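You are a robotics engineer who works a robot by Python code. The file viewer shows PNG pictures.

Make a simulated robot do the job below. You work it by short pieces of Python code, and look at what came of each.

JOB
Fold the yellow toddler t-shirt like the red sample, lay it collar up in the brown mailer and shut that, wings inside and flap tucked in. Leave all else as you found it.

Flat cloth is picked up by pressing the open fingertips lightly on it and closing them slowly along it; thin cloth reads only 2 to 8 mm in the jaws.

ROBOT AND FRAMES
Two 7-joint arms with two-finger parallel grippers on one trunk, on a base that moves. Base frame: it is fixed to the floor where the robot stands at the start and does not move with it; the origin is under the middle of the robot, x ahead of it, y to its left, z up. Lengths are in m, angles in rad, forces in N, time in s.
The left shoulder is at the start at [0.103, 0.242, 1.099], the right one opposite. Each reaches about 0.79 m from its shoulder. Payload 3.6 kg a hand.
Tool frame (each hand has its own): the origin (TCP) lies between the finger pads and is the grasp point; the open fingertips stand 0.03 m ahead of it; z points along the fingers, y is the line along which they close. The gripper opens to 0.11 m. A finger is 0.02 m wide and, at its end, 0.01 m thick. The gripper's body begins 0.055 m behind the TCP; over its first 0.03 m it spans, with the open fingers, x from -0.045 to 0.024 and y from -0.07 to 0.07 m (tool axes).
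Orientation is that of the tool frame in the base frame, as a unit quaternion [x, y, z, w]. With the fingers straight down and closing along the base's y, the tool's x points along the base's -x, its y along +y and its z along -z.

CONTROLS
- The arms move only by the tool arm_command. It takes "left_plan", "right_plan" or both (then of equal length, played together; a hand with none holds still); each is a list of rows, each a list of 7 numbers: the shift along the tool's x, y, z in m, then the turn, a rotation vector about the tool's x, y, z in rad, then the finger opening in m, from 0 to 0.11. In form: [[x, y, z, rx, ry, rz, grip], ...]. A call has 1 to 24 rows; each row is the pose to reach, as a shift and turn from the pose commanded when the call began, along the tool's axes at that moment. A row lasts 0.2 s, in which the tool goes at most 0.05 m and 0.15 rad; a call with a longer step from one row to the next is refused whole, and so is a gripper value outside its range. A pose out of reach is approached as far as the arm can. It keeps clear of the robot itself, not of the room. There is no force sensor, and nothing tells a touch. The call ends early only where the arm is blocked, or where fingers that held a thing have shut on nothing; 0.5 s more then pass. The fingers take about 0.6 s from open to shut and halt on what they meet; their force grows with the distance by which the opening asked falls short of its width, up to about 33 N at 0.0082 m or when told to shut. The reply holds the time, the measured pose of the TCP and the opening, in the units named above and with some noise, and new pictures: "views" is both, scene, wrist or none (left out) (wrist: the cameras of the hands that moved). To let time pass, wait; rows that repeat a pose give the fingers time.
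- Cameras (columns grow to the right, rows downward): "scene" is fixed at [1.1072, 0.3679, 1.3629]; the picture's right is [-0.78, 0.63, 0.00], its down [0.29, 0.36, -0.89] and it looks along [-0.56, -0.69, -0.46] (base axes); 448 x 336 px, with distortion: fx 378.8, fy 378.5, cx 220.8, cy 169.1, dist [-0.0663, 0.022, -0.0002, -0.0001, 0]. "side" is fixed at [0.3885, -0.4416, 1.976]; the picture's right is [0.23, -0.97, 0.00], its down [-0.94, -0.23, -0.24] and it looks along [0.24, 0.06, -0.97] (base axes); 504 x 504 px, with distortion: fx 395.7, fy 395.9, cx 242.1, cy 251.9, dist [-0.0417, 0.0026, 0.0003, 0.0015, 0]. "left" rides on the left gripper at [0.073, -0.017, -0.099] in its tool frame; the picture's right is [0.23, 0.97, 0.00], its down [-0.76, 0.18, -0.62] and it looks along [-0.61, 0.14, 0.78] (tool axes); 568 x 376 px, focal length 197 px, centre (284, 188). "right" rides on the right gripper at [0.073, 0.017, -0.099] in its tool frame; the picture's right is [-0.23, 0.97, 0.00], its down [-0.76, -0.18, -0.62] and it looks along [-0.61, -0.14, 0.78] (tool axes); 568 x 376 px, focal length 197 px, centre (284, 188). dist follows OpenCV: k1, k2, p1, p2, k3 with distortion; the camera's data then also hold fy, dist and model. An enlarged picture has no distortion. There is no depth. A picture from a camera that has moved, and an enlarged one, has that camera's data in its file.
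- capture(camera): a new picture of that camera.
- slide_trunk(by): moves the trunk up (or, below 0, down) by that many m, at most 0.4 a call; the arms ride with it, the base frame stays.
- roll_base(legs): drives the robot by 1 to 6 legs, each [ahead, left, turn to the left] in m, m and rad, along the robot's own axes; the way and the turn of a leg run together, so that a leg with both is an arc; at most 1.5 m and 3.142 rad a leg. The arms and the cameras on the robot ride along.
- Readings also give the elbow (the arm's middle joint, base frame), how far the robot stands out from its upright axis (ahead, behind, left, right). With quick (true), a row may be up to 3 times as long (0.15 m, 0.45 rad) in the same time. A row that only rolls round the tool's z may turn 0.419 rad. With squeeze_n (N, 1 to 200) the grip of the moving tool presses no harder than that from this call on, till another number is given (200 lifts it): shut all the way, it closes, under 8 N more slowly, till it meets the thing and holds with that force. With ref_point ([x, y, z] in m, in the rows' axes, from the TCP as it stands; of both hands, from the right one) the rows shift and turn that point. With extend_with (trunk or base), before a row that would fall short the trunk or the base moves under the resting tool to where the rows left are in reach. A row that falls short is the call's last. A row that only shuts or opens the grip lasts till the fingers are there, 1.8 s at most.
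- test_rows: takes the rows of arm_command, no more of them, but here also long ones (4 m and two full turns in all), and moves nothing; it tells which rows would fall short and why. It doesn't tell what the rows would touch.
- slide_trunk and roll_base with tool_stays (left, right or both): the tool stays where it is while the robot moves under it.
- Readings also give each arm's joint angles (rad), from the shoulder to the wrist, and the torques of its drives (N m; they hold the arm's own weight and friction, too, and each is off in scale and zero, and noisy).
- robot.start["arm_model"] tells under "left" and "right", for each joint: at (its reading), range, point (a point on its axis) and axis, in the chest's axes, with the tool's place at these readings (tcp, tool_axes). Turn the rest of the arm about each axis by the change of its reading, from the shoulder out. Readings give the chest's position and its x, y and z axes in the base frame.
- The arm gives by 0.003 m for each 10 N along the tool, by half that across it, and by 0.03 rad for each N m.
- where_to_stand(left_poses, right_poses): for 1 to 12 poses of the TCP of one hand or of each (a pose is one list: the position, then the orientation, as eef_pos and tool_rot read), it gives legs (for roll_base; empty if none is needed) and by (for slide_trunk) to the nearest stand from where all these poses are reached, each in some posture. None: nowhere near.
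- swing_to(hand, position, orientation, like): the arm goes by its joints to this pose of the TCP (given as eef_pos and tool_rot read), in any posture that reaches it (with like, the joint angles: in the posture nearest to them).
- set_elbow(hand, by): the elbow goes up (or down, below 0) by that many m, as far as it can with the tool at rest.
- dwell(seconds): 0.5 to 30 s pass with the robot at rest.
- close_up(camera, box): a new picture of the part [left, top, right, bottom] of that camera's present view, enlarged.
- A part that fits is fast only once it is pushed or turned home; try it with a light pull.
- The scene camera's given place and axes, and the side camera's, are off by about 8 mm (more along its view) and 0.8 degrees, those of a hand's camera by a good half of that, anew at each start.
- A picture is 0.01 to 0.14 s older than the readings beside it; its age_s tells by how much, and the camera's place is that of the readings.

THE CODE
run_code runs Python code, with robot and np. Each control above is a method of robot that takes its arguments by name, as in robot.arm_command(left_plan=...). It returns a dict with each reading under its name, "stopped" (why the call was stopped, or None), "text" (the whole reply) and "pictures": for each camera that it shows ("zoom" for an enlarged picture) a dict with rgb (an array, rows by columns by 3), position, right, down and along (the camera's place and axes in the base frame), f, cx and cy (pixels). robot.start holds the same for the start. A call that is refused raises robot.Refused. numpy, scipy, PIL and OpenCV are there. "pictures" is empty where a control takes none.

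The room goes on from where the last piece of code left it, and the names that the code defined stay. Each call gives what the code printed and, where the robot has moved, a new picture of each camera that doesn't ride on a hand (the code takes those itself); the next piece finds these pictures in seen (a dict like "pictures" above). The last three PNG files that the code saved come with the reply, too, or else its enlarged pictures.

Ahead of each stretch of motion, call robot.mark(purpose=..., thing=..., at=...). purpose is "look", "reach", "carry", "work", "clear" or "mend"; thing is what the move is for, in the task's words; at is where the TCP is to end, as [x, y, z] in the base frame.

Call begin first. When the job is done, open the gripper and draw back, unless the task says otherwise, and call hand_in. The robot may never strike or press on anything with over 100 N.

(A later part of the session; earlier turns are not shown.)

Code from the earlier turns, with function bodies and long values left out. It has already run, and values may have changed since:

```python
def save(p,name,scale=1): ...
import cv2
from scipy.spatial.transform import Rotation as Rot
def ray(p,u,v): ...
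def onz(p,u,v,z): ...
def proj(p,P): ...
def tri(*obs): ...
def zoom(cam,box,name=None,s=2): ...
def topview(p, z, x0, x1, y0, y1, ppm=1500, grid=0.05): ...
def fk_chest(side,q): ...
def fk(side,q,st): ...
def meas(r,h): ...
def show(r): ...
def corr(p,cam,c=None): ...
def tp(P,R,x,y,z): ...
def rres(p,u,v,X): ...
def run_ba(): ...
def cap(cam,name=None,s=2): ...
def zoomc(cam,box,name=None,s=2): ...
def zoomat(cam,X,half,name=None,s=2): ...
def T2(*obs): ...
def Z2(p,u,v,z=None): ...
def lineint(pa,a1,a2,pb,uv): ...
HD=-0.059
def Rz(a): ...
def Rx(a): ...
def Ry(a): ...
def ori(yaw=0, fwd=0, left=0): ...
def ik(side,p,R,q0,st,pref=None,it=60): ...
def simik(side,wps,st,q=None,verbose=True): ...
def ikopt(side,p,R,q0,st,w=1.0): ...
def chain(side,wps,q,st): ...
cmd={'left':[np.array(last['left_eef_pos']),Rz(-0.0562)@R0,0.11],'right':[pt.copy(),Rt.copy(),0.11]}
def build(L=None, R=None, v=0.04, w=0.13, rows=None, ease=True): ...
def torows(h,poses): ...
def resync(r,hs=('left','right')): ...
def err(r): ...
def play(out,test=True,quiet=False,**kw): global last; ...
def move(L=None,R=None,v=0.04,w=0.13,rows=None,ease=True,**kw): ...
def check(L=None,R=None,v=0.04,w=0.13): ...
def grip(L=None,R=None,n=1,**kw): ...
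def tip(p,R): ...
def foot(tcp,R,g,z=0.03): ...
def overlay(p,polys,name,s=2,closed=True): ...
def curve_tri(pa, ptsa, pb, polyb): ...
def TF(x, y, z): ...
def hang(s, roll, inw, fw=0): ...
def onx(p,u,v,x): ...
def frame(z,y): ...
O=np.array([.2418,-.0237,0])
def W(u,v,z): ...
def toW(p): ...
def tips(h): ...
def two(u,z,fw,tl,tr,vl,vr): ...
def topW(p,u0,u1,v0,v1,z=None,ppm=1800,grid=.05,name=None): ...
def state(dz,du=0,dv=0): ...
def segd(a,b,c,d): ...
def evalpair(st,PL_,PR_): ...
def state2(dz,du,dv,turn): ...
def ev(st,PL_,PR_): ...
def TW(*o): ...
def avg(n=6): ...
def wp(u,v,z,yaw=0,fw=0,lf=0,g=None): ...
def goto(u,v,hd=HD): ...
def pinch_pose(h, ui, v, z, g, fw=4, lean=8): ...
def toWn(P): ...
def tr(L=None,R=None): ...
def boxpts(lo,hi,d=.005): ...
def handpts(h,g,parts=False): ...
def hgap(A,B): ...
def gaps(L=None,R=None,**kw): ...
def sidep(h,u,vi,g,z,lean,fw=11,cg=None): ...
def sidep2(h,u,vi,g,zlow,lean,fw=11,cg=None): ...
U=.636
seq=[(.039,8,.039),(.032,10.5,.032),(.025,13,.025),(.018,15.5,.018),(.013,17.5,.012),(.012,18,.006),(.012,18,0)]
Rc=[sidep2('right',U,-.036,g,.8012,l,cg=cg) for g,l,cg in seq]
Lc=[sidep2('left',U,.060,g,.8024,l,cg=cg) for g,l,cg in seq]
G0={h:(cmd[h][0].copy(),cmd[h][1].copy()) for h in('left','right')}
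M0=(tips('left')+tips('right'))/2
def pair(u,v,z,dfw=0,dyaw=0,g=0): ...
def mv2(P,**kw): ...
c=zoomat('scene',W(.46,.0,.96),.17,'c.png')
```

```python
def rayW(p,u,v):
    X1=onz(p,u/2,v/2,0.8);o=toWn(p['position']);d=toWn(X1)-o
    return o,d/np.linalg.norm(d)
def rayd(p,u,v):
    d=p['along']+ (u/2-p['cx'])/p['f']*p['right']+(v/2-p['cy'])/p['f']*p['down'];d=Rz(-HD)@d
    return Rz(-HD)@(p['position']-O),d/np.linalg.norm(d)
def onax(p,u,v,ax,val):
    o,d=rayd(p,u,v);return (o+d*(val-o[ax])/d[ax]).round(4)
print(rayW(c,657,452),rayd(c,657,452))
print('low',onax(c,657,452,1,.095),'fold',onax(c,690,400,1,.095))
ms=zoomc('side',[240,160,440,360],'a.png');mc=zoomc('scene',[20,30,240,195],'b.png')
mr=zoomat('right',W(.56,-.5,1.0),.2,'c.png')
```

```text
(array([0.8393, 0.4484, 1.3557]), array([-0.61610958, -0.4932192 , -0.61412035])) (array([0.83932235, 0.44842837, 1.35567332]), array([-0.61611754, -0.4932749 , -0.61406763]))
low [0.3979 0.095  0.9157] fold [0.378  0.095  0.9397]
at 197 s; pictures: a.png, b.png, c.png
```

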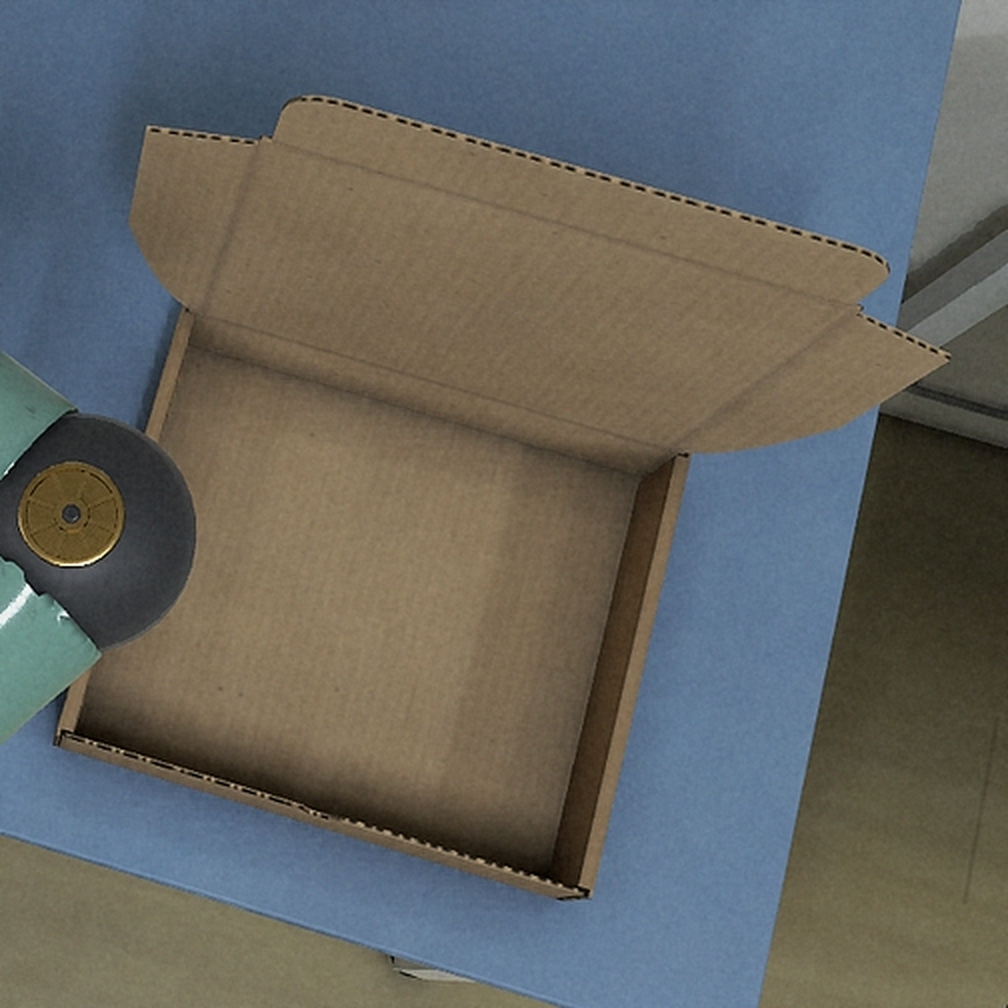

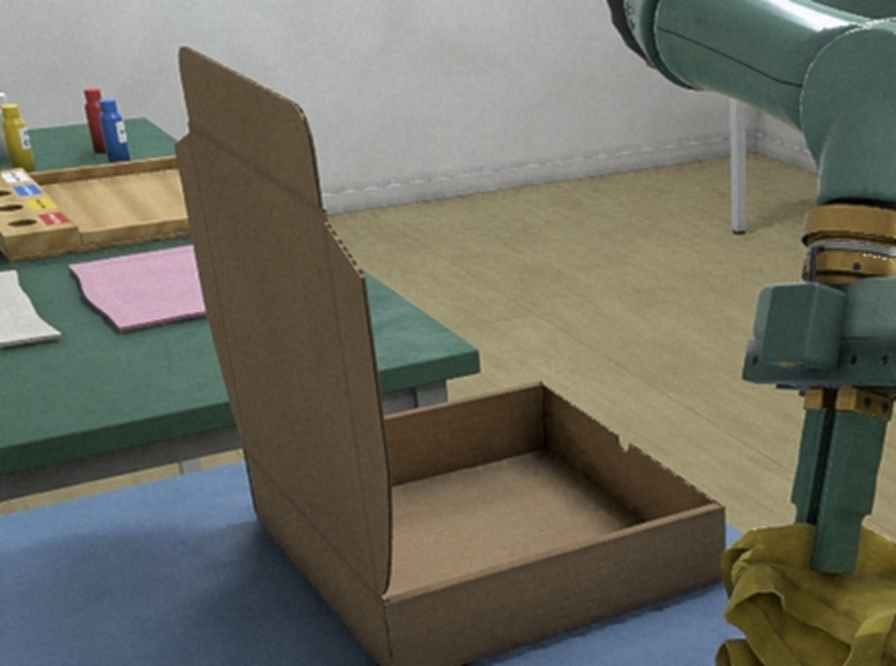

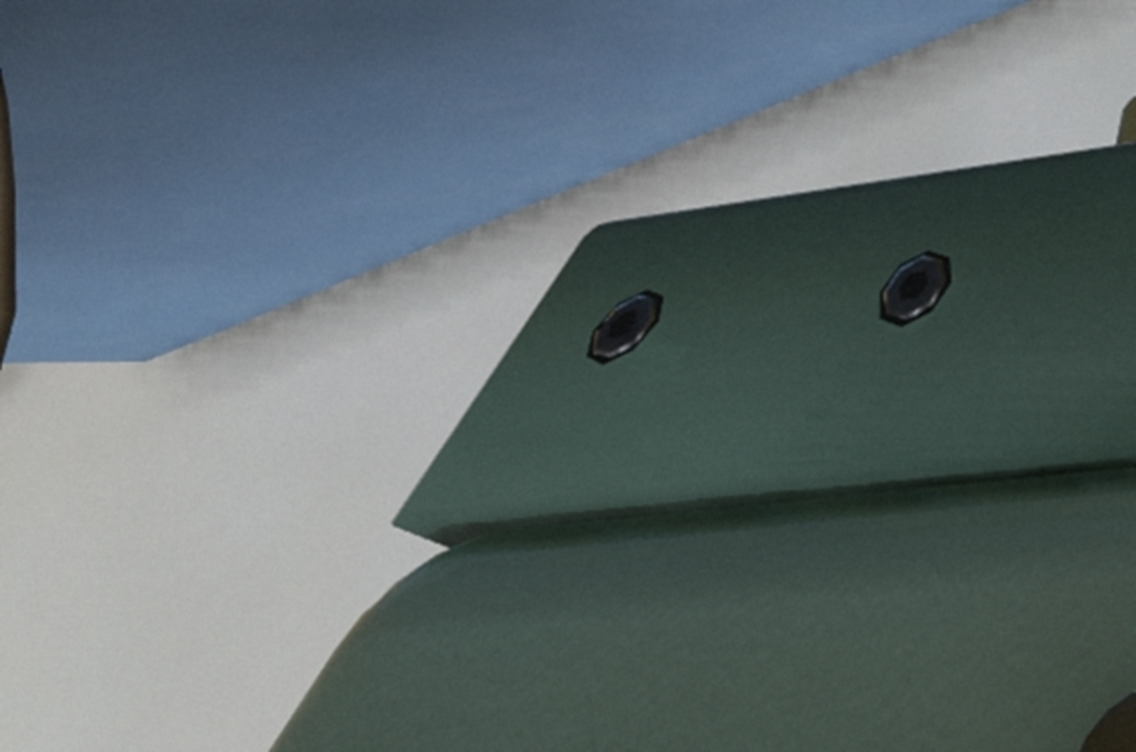

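```python
print('L wing tip',TW((ms,147,127),(mc,364,276)),'L lid corner',TW((ms,262,137),(mc,325,212)),'R wing tip',TW((ms,950,357),(mc,176,143)),'FL',TW((ms,57,742),(mc,724,506)),'FR',TW((ms,592,897),(mc,542,382)))
print('L wing',[onax(ms,*p,0,.560)[1:] for p in((147,127),(129,220),(140,252),(158,281),(188,309),(200,314),(262,137),(273,138),(290,101),(310,96))])
print('R wing',[onax(ms,*p,0,.560)[1:] for p in((950,357),(880,404),(830,424),(780,440),(730,450),(690,455),(676,452),(860,307),(888,268),(865,247))])
print('rim',[onax(ms,*p,2,.864)[:2] for p in((57,742),(75,733),(188,309),(195,314),(690,457),(675,455),(592,897),(578,888))])
leg=goto(-.05,-.56);print(leg)
r=robot.roll_base(legs=[leg]);last=r;resync(r);print(r['stopped'],r['robot x, y, heading'],toW([*r['robot x, y, heading'][:2],0]),toW(tips('left')),toW(tips('right')),r['left_opening'],r['right_opening'])
a=cap('left','a.png');b=cap('right','b.png');c=zoomc('scene',[20,30,300,240],'c.png')
```

```text
L wing tip (array([ 0.5619, -0.3666,  1.0972]), [0.0002, 0.0002]) L lid corner (array([ 0.5618, -0.4203,  1.1218]), [0.0001, 0.0001]) R wing tip (array([ 0.5588, -0.7558,  1.0984]), [0.0005, 0.0005]) FL (array([ 0.2948, -0.4078,  0.8628]), [0.0013, 0.0013]) FR (array([ 0.2954, -0.7128,  0.8644]), [0.0008, 0.0008])
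L wing [array([-0.3669,  1.102 ]), array([-0.3662,  0.9788]), array([-0.3755,  0.9362]), array([-0.389 ,  0.8984]), array([-0.41  ,  0.8657]), array([-0.4177,  0.863 ]), array([-0.4203,  1.1259]), array([-0.4253,  1.128 ]), array([-0.4272,  1.1699]), array([-0.4347,  1.1799])]
R wing [array([-0.757 ,  1.0945]), array([-0.7589,  1.015 ]), array([-0.7523,  0.9691]), array([-0.7427,  0.9249]), array([-0.7286,  0.8868]), array([-0.7148,  0.8595]), array([-0.707 ,  0.8578]), array([-0.7028,  1.1214]), array([-0.6951,  1.1679]), array([-0.6791,  1.1816])]
rim [array([ 0.2936, -0.4071]), array([ 0.3013, -0.4154]), array([ 0.5606, -0.41  ]), array([ 0.5588, -0.4148]), array([ 0.5573, -0.7138]), array([ 0.5559, -0.7052]), array([ 0.2962, -0.7134]), array([ 0.2988, -0.7049])]
[-0.05337755083813674, -0.5728541507588385, -0.010999999999999996]
None [0.1508, -0.5813, -0.072] [-0.058 -0.562  0.   ] [ 0.4188 -0.5228  1.0309] [ 0.4164 -0.6291  1.0294] 0.008 0.0061
at 201 s; pictures: scene, side, a.png, b.png, c.png
```

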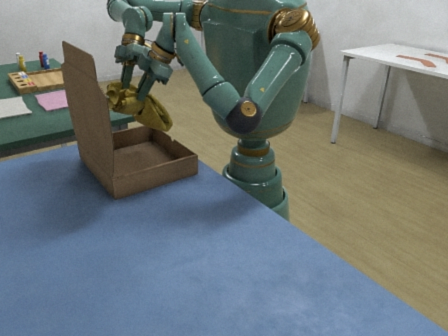

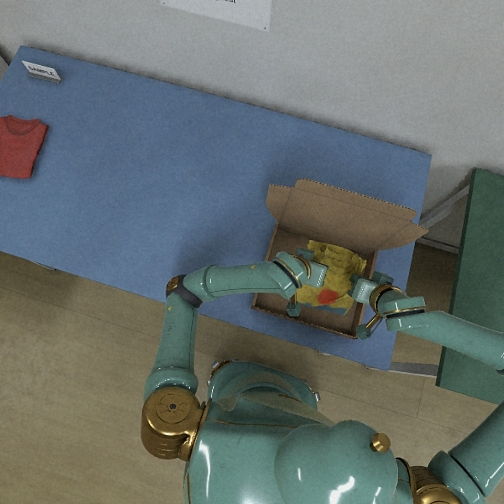

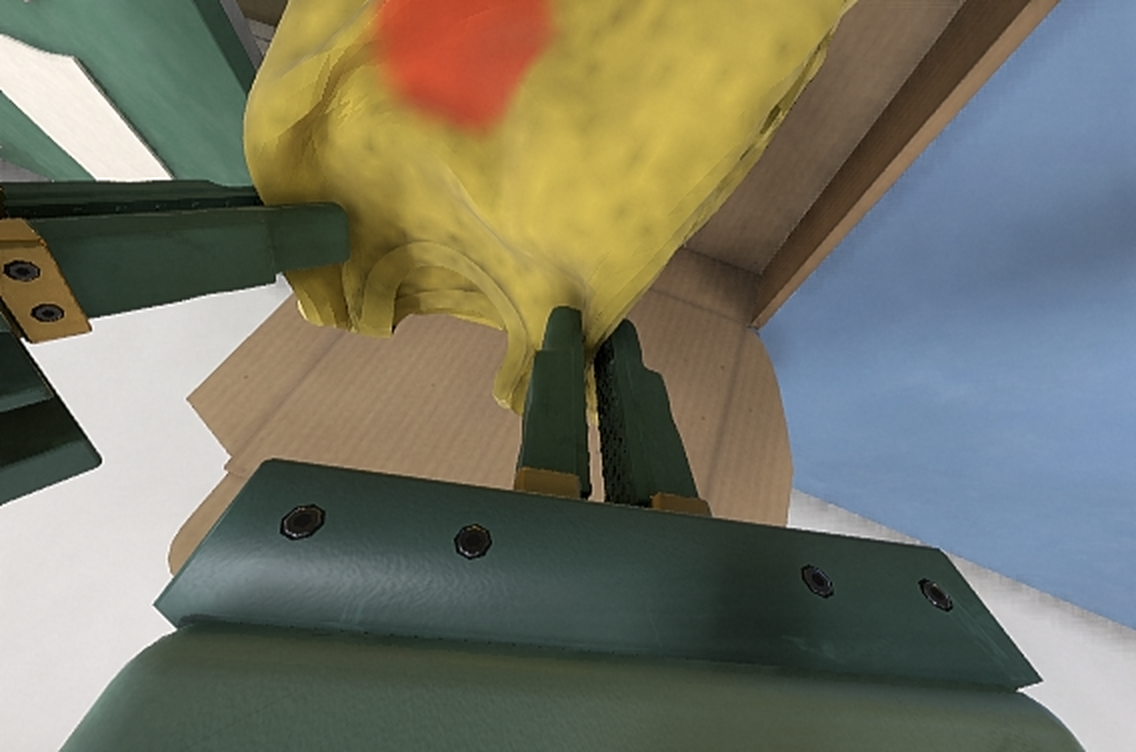

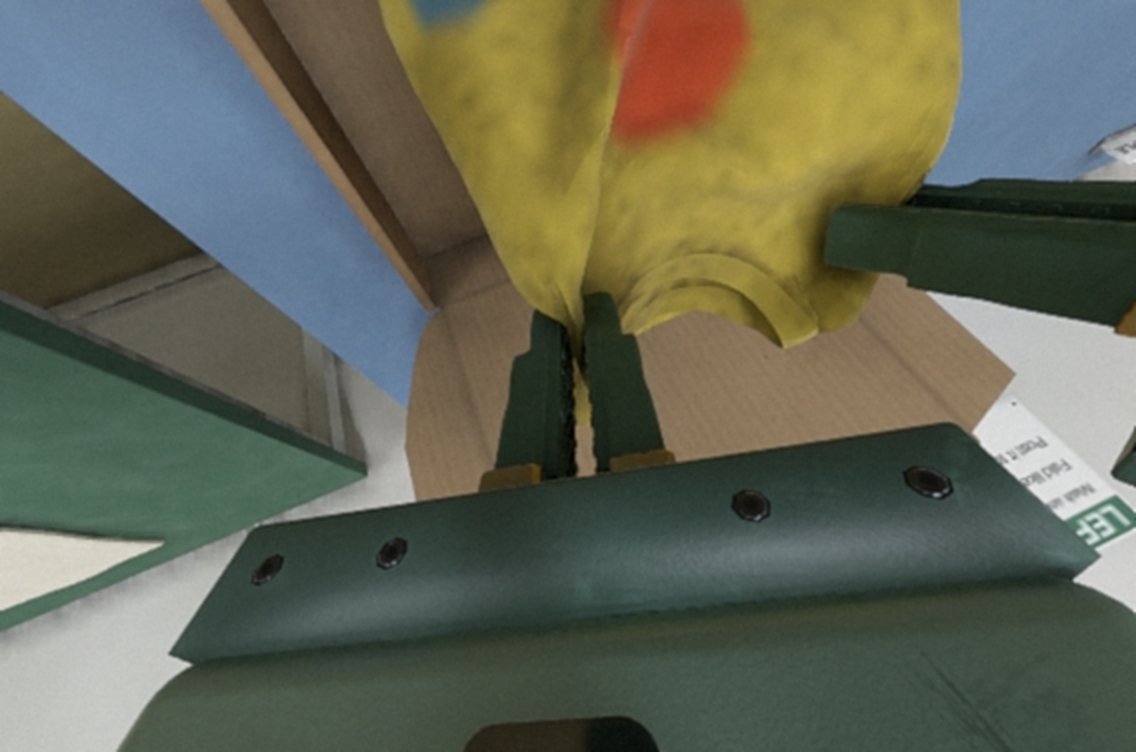

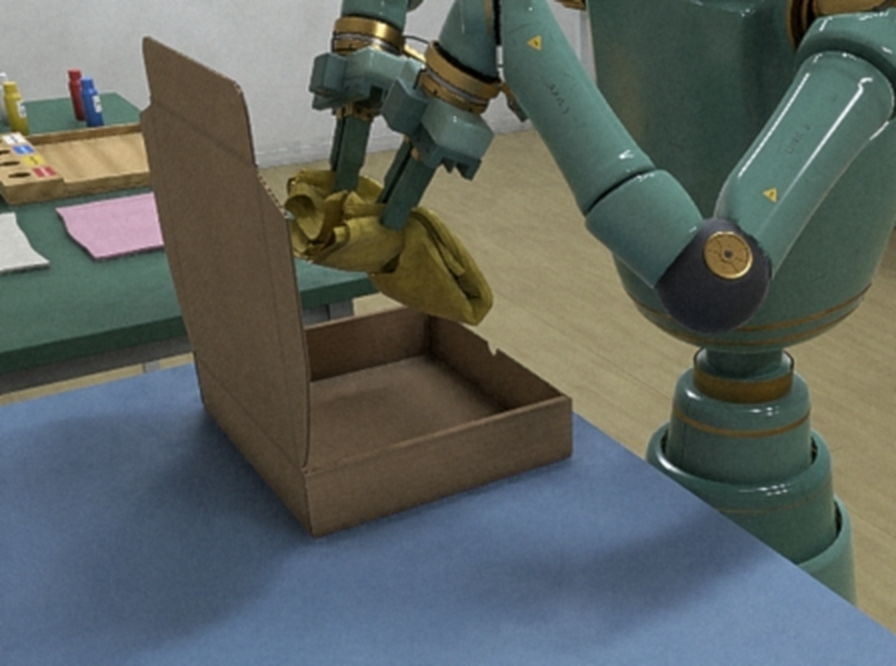

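```python
for nm,p,X,uv in (('Rtip',a,(.5595,-.756,1.098),(188,399)),('Ltip',b,(.562,-.3666,1.097),(1015,374)),('BL',a,(.561,-.407,.864),(758,328)),('BR',b,(.559,-.713,.864),(435,310)),('Rlid',a,(.5607,-.7035,1.122),(231,457))):
    print(nm,(proj(p,W(*X))*2).round(0),uv,'on u-plane',onax(p,*uv,0,X[0]),X)
print('Rtip',TW((a,188,399),(ms,950,357),(mc,176,143)),'Ltip',TW((b,1015,374),(ms,147,127),(mc,364,276)))
print('low',onax(c,475,324,1,-.49),onax(c,492,298,1,-.49))
print(last['text'])
```

```text
Rtip [194. 401.] (188, 399) on u-plane [ 0.5595 -0.7605  1.0983] (0.5595, -0.756, 1.098)
Ltip [1011.  371.] (1015, 374) on u-plane [ 0.562  -0.3663  1.0992] (0.562, -0.3666, 1.097)
BL [764. 330.] (758, 328) on u-plane [ 0.561  -0.4117  0.8646] (0.561, -0.407, 0.864)
BR [430. 312.] (435, 310) on u-plane [ 0.559  -0.7083  0.864 ] (0.559, -0.713, 0.864)
Rlid [233. 467.] (231, 457) on u-plane [ 0.5607 -0.7093  1.1178] (0.5607, -0.7035, 1.122)
Rtip (array([ 0.5581, -0.757 ,  1.0982]), [0.0016, 0.0014, 0.0007]) Ltip (array([ 0.5618, -0.3664,  1.0982]), [0.001, 0.0003, 0.001])
low [ 0.352  -0.49    0.9241] [ 0.3323 -0.49    0.9464]
t: 201.4
left_eef_pos: [0.6176, -0.5602, 1.0567]
left_tool_rot: [0.056, 0.963, -0.163, 0.208]
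left_opening: 0.008
left_joint angles: [1.026, 0.326, -0.738, 2.126, 1.751, -2.419, 2.056]
left_joint torques: [12.31, -0.84, 5.29, 2.29, -0.13, 0.1, 0.13]
left_elbow: [0.4888, -0.2849, 1.03]
right_eef_pos: [0.6074, -0.6845, 1.0552]
right_tool_rot: [0.02, 0.964, 0.147, 0.221]
right_opening: 0.0061
right_joint angles: [1.827, 0.656, -1.653, 2.147, 1.614, -1.384, 1.946]
right_joint torques: [13.07, -0.47, 7.41, -0.71, -0.5, 0.14, -0.07]
right_elbow: [0.4501, -1.016, 1.2329]
trunk travel left (down, up): [-0.318, 0.445]
robot x, y, heading: [0.1508, -0.5813, -0.072]
stands out: [0.49, 0.28, 0.39, 0.47]
chest position: [0.1982, -0.5876, 1.2049]
chest axes: [[0.9886, -0.0719, -0.132], [0.0726, 0.9974, 0.0003], [0.1316, -0.0099, 0.9913]]
at 201 s; pictures: none, as the robot has not moved
```

```python
WALLS={'front':((.295,-.713,.8),(.299,-.407,.865)),'left':((.295,-.416,.8),(.561,-.407,.865)),'right':((.295,-.713,.8),(.561,-.704,.865)),'lid':((.557,-.76,.8),(.563,-.366,1.18))}
def clear(h,P,walls=None):
    Q=(P[0]+handpts(h,P[2] or .008)@P[1].T-O)@Rz(-HD).T;o={}
    for k,(lo,hi) in (walls or WALLS).items():
        d=np.maximum(np.maximum(np.array(lo)-Q,Q-np.array(hi)),0);o[k]=round(float(np.linalg.norm(d,axis=1).min()),3)
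    return o
P=[pair(.42,-.561,.965,14),pair(.423,-.561,.922,14),pair(.448,-.561,.891,11),pair(.469,-.561,.861,6),pair(.479,-.561,.836,2)]
for p in P+[pair(.479,-.561,.824,0)]: print(clear('left',p[0]),clear('right',p[1]))
r=mv2(P,v=[.028,.022,.016,.015,.012])
a=cap('left','a.png');b=zoomc('side',[240,160,440,360],'b.png');c=zoomc('scene',[60,80,220,200],'c.png')
```

```text
{'front': 0.146, 'left': 0.121, 'right': 0.209, 'lid': 0.127} {'front': 0.146, 'left': 0.21, 'right': 0.119, 'lid': 0.126}
{'front': 0.117, 'left': 0.093, 'right': 0.192, 'lid': 0.124} {'front': 0.116, 'left': 0.193, 'right': 0.09, 'lid': 0.123}
{'front': 0.093, 'left': 0.072, 'right': 0.185, 'lid': 0.096} {'front': 0.092, 'left': 0.187, 'right': 0.071, 'lid': 0.096}
{'front': 0.085, 'left': 0.046, 'right': 0.179, 'lid': 0.068} {'front': 0.084, 'left': 0.18, 'right': 0.045, 'lid': 0.068}
{'front': 0.081, 'left': 0.024, 'right': 0.169, 'lid': 0.052} {'front': 0.08, 'left': 0.17, 'right': 0.022, 'lid': 0.052}
{'front': 0.078, 'left': 0.013, 'right': 0.165, 'lid': 0.049} {'front': 0.077, 'left': 0.167, 'right': 0.012, 'lid': 0.049}
t 204.2 rows 12
left at [ 0.6832 -0.5481  0.8642] d(mm) [-0.8  0.7 -0.2] dR [ 0.002 -0.004  0.004] open 0.008 q [ 0.73  0.22 -0.64  1.59  1.24 -1.89  1.31] tau [12.27, -1.09, 3.62, 5.32]
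right at [ 0.6763 -0.6738  0.8634] d(mm) [-0.3  0.6  0.2] dR [ 0.002 -0.002  0.002] open 0.0061 q [ 1.44  0.45 -1.72  1.54  1.54 -1.08  1.45] tau [15.51, 0.55, 6.7, 1.4]
at 204 s; pictures: scene, side, a.png, b.png, c.png
```

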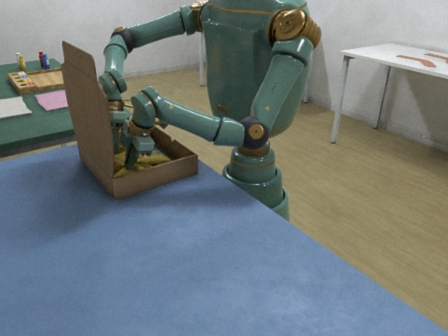

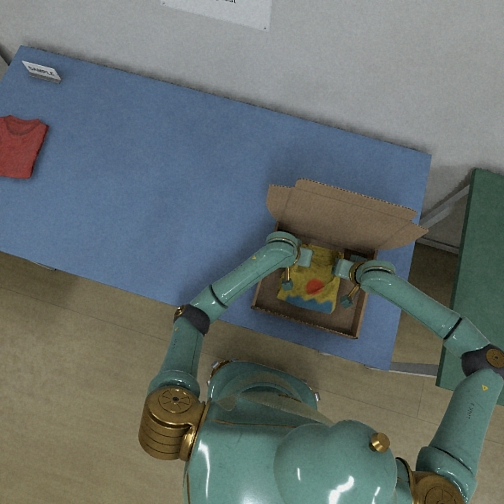

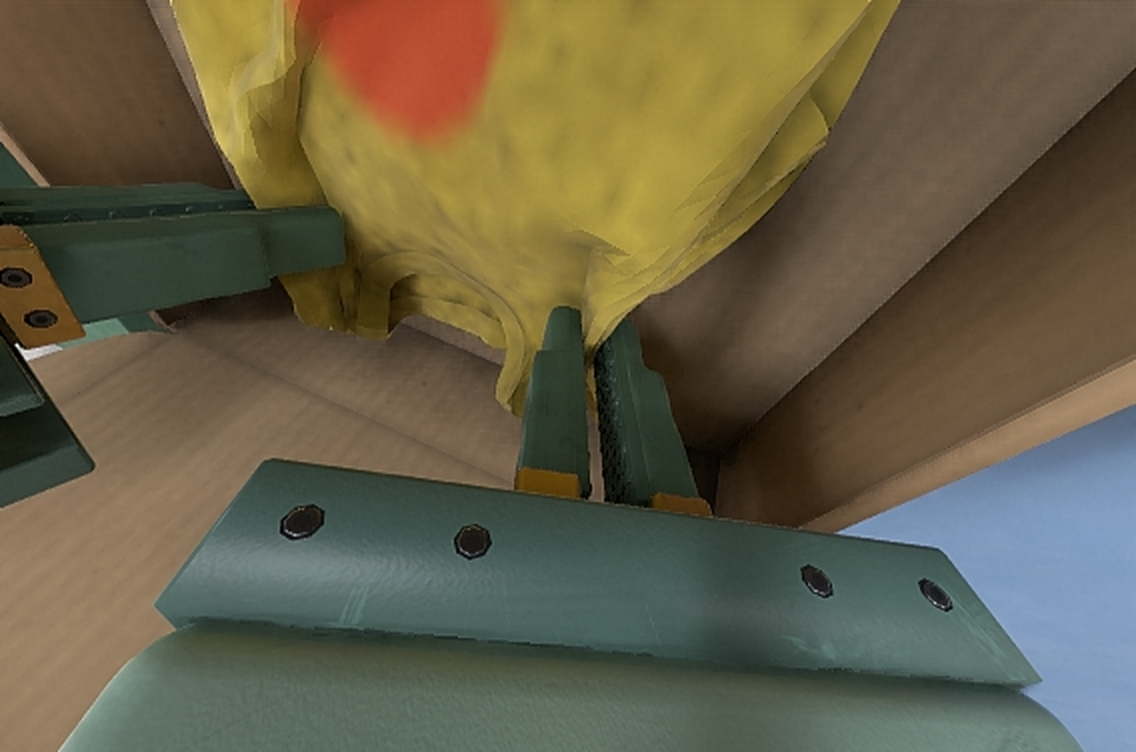

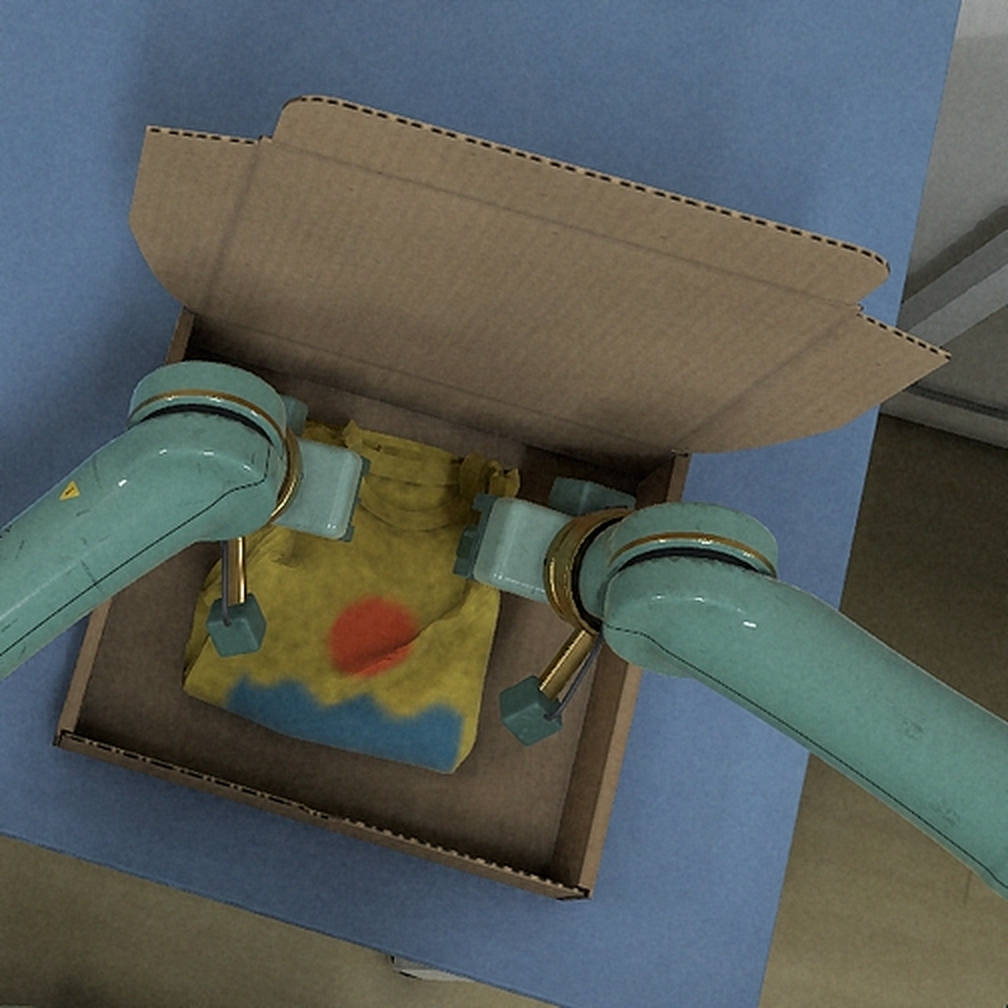

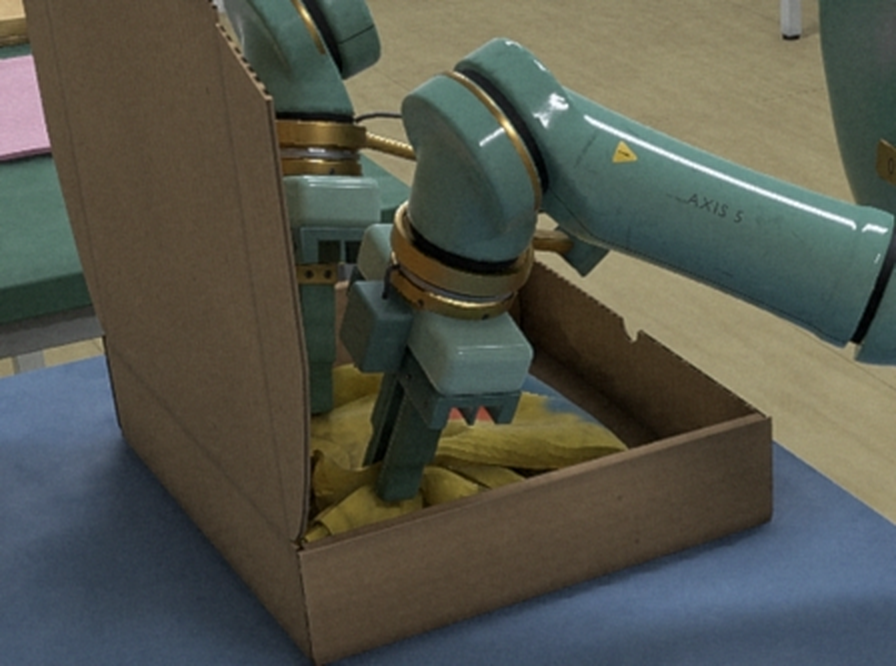

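```python
VC=-.561
def sym(u,half,z,yaw,fw,lean,g): return [wp(u,VC+half,z,-yaw,fw,-lean,g),wp(u,VC-half,z,yaw,fw,lean,g)]
P=[pair(.479,VC,.824,0),sym(.479,.0735,.823,0,11,9,.046)]
print([(clear('left',p[0]),clear('right',p[1]),round(hgap(*p),3)) for p in P])
r=mv2(P[:1],v=.008,quiet=True)
robot.mark(purpose='clear',thing='yellow t-shirt in the mailer',at=[float(x) for x in W(.479,VC+.09,.92)])
r=mv2(P[1:],rows=5,ease=False)
a=zoomat('left',W(.47,VC+.05,.83),.08,'a.png');b=zoomat('right',W(.47,VC-.05,.83),.08,'b.png');c=zoomc('side',[255,225,385,345],'c.png')
```

```text
[({'front': 0.078, 'left': 0.013, 'right': 0.165, 'lid': 0.049}, {'front': 0.077, 'left': 0.167, 'right': 0.012, 'lid': 0.049}, np.float64(0.025)), ({'front': 0.08, 'left': 0.025, 'right': 0.167, 'lid': 0.05}, {'front': 0.08, 'left': 0.169, 'right': 0.024, 'lid': 0.05}, np.float64(0.034))]
t 206.6 rows 5
left at [ 0.6858 -0.5327  0.8514] d(mm) [-0.   0.9 -0.7] dR [-0.001  0.005 -0.002] open 0.046 q [ 0.77  0.21 -0.7   1.53  1.24 -2.02  1.39] tau [13.79, -1.89, 4.13, 5.02]
right at [ 0.6773 -0.6892  0.8523] d(mm) [0.7 0.5 0.2] dR [ 0.001 -0.     0.001] open 0.0462 q [ 1.49  0.39 -1.8   1.48  1.6  -1.2   1.52] tau [16.1, -0.5, 6.52, 0.68]
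at 207 s; pictures: scene, side, a.png, b.png, c.png
```

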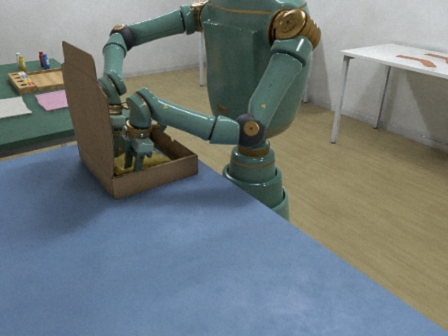

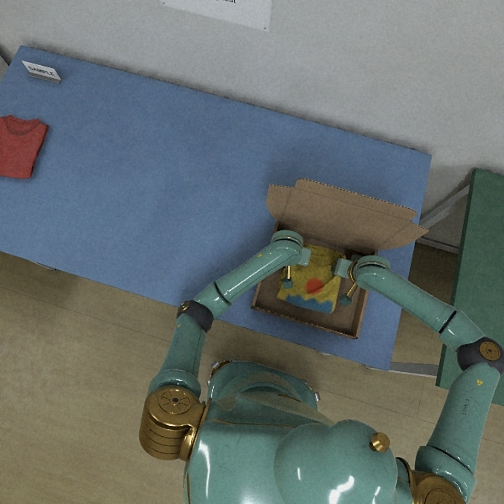

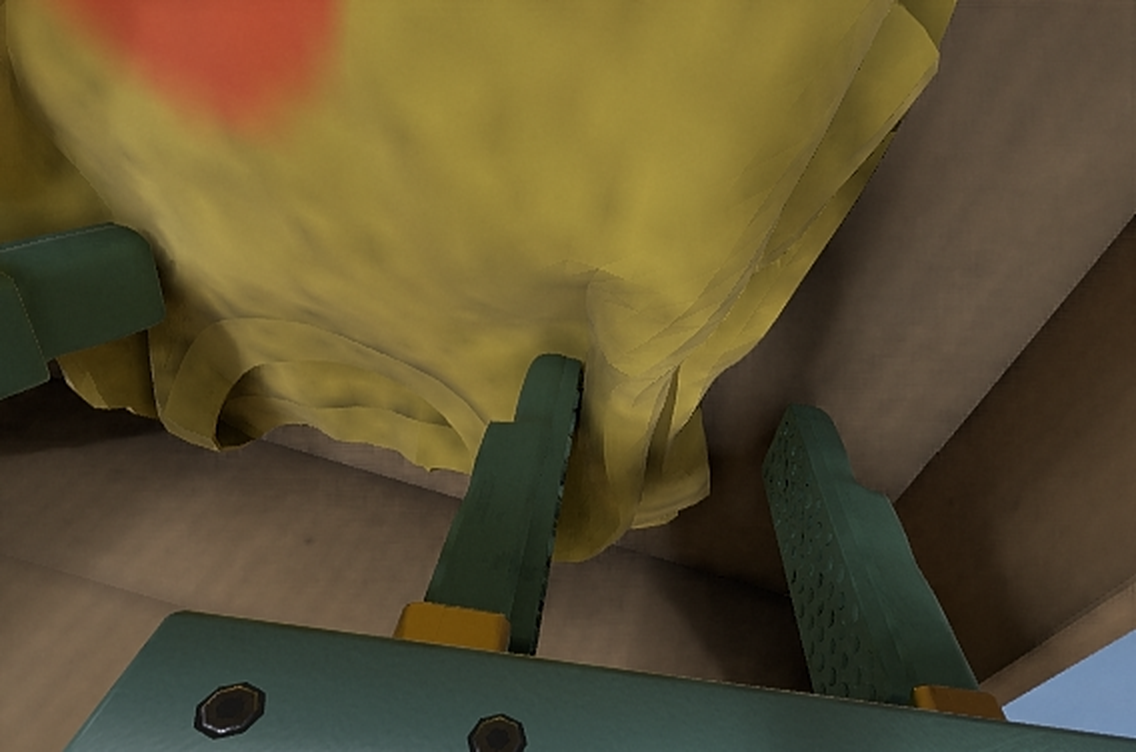

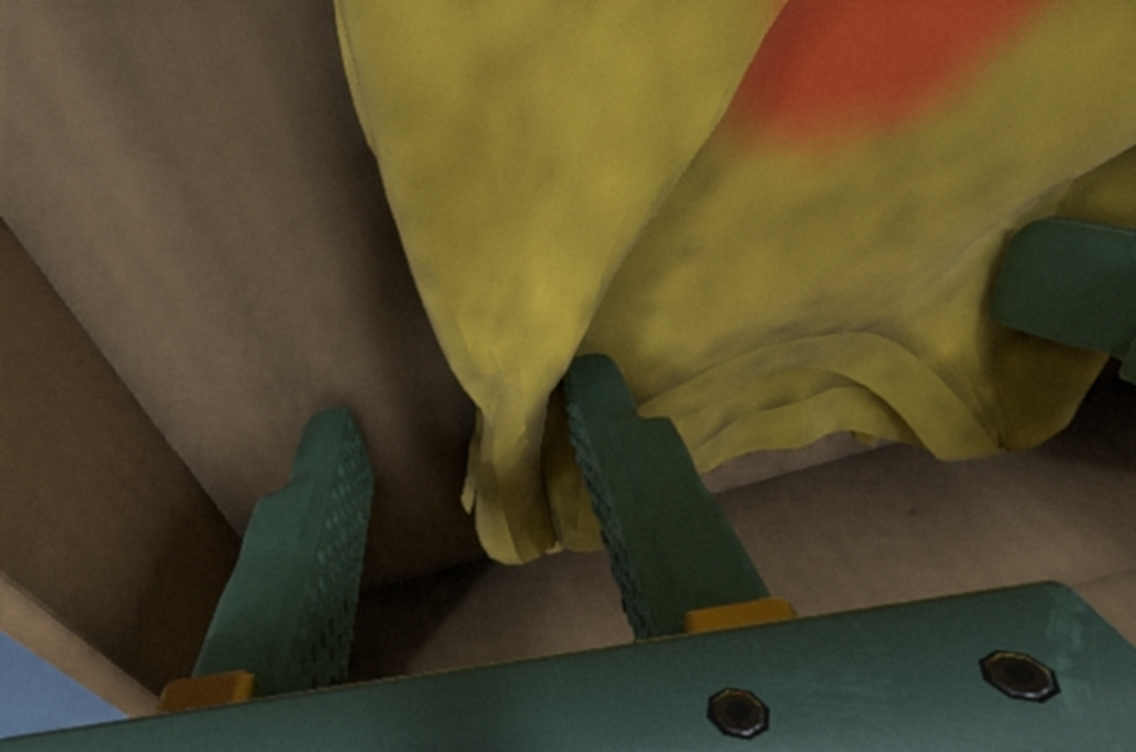

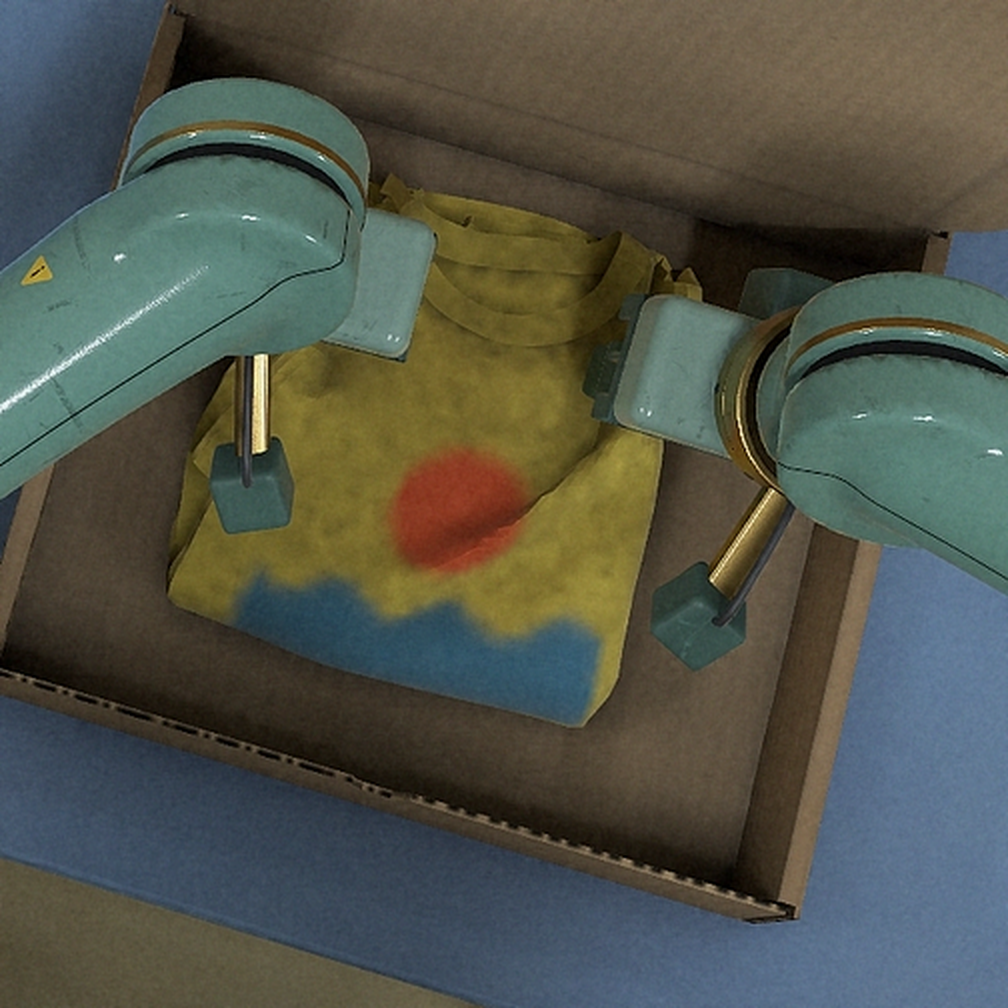

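```python
P=[sym(.481,.096,.825,0,11,5,.036),sym(.482,.106,.838,0,11,4,.03),sym(.478,.118,.90,0,11,4,.03),sym(.47,.16,.97,0,11,6,.03)]
print([(clear('left',p[0]),clear('right',p[1])) for p in P])
r=mv2(P,v=[.01,.012,.025,.035])
a=zoomat('left',W(.44,VC+.02,.83),.13,'a.png');b=zoomat('right',W(.44,VC-.02,.83),.13,'b.png');c=zoomc('side',[255,225,385,345],'c.png')
```

```text
[({'front': 0.083, 'left': 0.012, 'right': 0.182, 'lid': 0.048}, {'front': 0.083, 'left': 0.184, 'right': 0.01, 'lid': 0.048}), ({'front': 0.093, 'left': 0.007, 'right': 0.193, 'lid': 0.047}, {'front': 0.093, 'left': 0.195, 'right': 0.005, 'lid': 0.047}), ({'front': 0.144, 'left': 0.031, 'right': 0.23, 'lid': 0.051}, {'front': 0.144, 'left': 0.232, 'right': 0.031, 'lid': 0.051}), ({'front': 0.192, 'left': 0.104, 'right': 0.297, 'lid': 0.059}, {'front': 0.192, 'left': 0.299, 'right': 0.104, 'lid': 0.059})]
t 208.8 rows 9
left at [ 0.6818 -0.4472  0.9987] d(mm) [-0.   1.1 -0.6] dR [ 0.    -0.001  0.001] open 0.03 q [ 1.05  0.51 -0.72  1.8   1.91 -2.45  1.82] tau [13.9, 0.74, 5.69, 2.85]
right at [ 0.6622 -0.7738  0.999 ] d(mm) [-0.4  0.1 -0.3] dR [0.001 0.001 0.001] open 0.0302 q [ 1.8   0.67 -1.75  1.76  1.93 -1.49  1.53] tau [15.26, -1.19, 7.07, -0.85]
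at 209 s; pictures: scene, side, a.png, b.png, c.png
```

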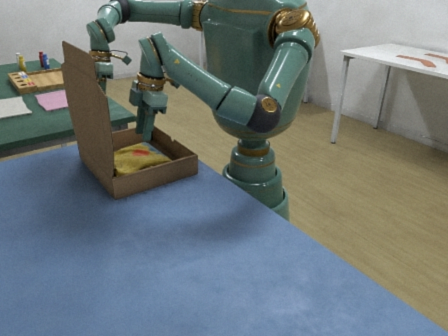

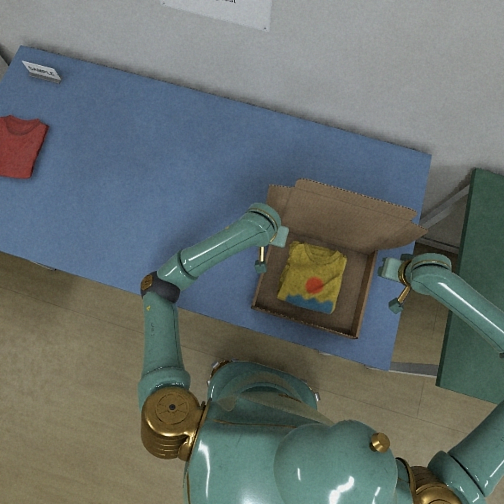

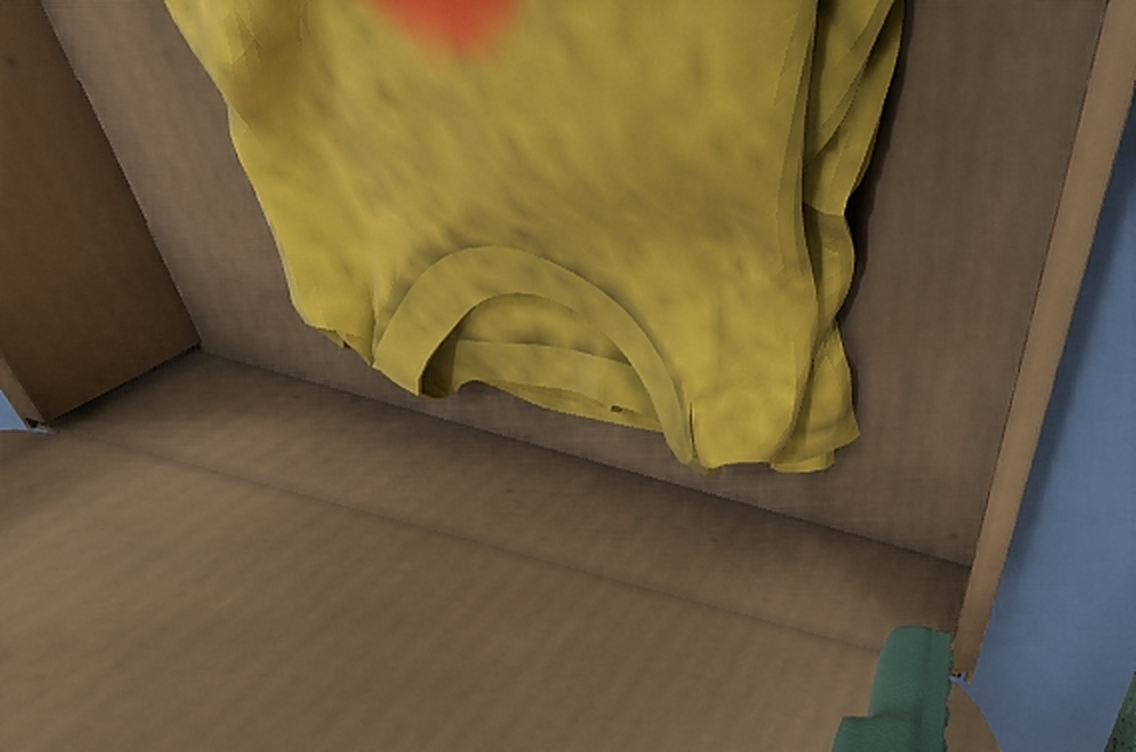

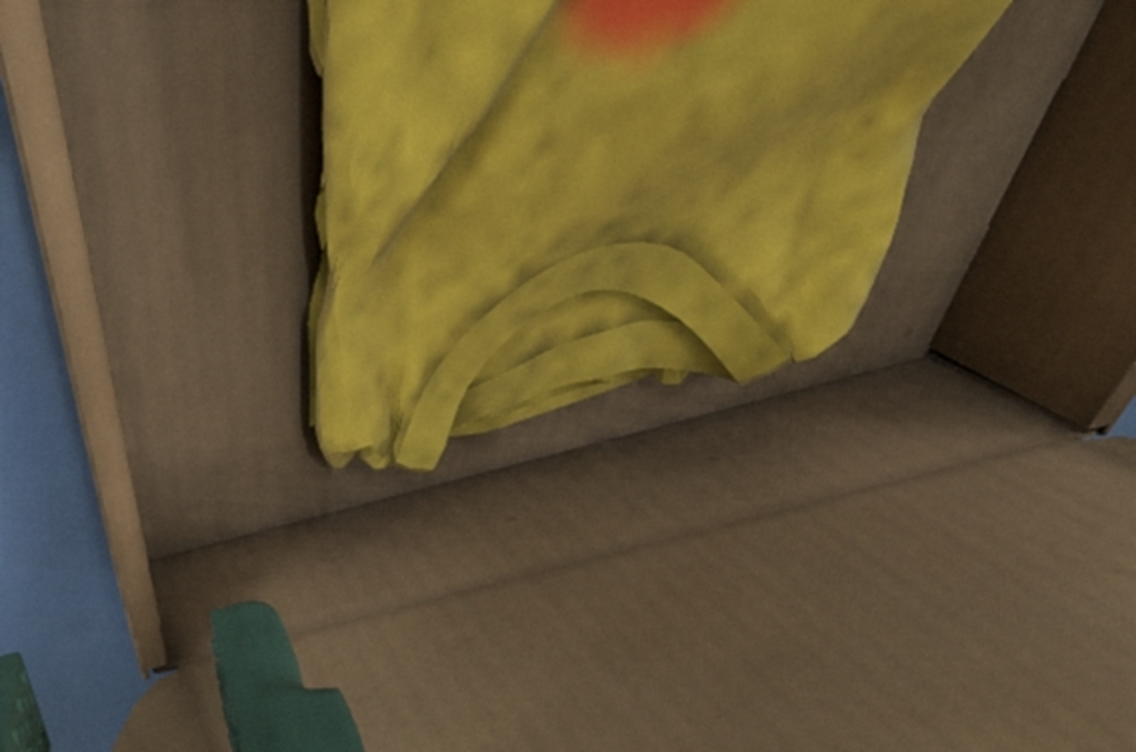

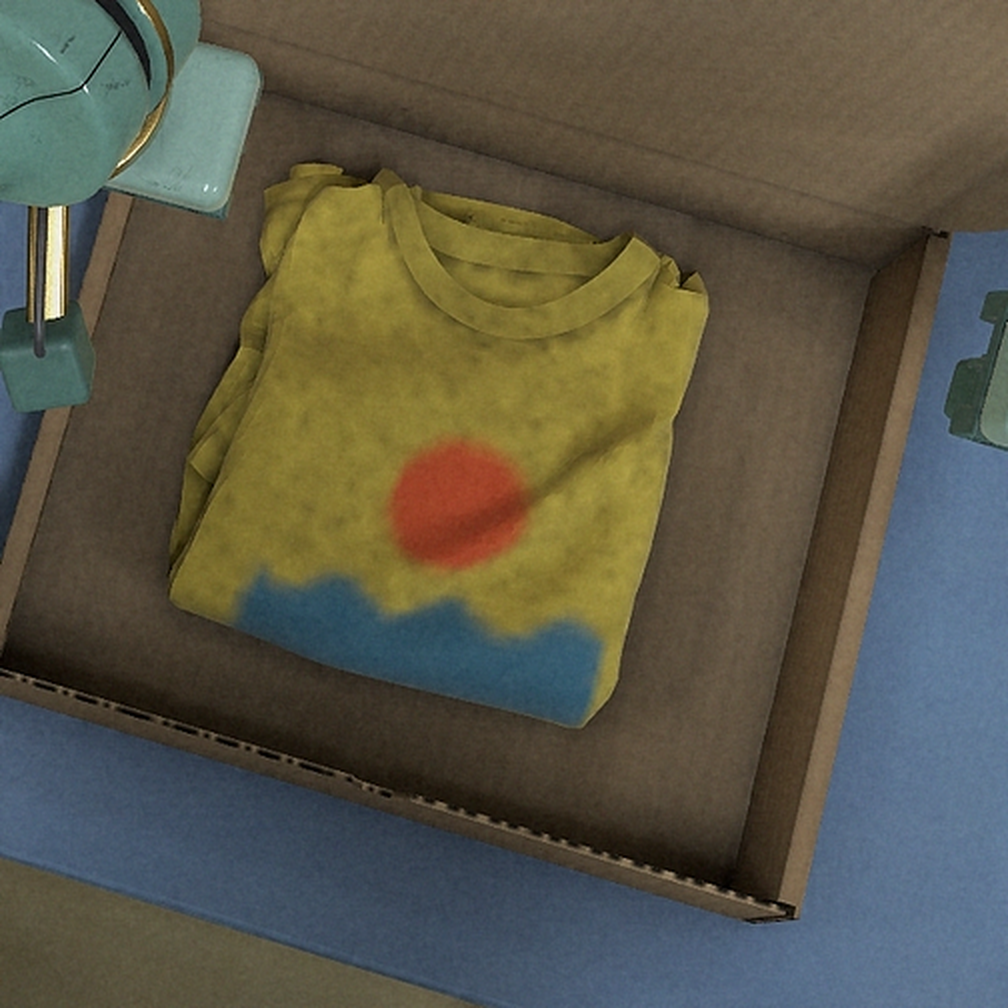

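```python
im=topW(c,.29,.58,-.72,-.40,z=.822,ppm=2600,name='a.png')
hsv=cv2.cvtColor(im,cv2.COLOR_RGB2HSV)
print('collar low',TW((a,500,246),(b,635,242),(c,510,337)),'collar R',TW((a,420,394),(b,435,470),(c,632,232)),'collar L',TW((b,742,382),(c,418,187)))
s=zoomc('side',[0,85,100,205]);topW(s,.40,.75,.33,.62,z=.815,ppm=2600,name='b.png')
sc=zoomc('scene',[80,110,210,207],'c.png')
```

```text
collar low (array([ 0.4778, -0.5638,  0.8412]), [0.0025, 0.0016, 0.0034]) collar R (array([ 0.5354, -0.6056,  0.8301]), [0.0012, 0.0009, 0.0014]) collar L (array([ 0.5255, -0.5189,  0.8439]), [0.0005, 0.0005])
at 209 s; pictures: a.png, b.png, c.png
```

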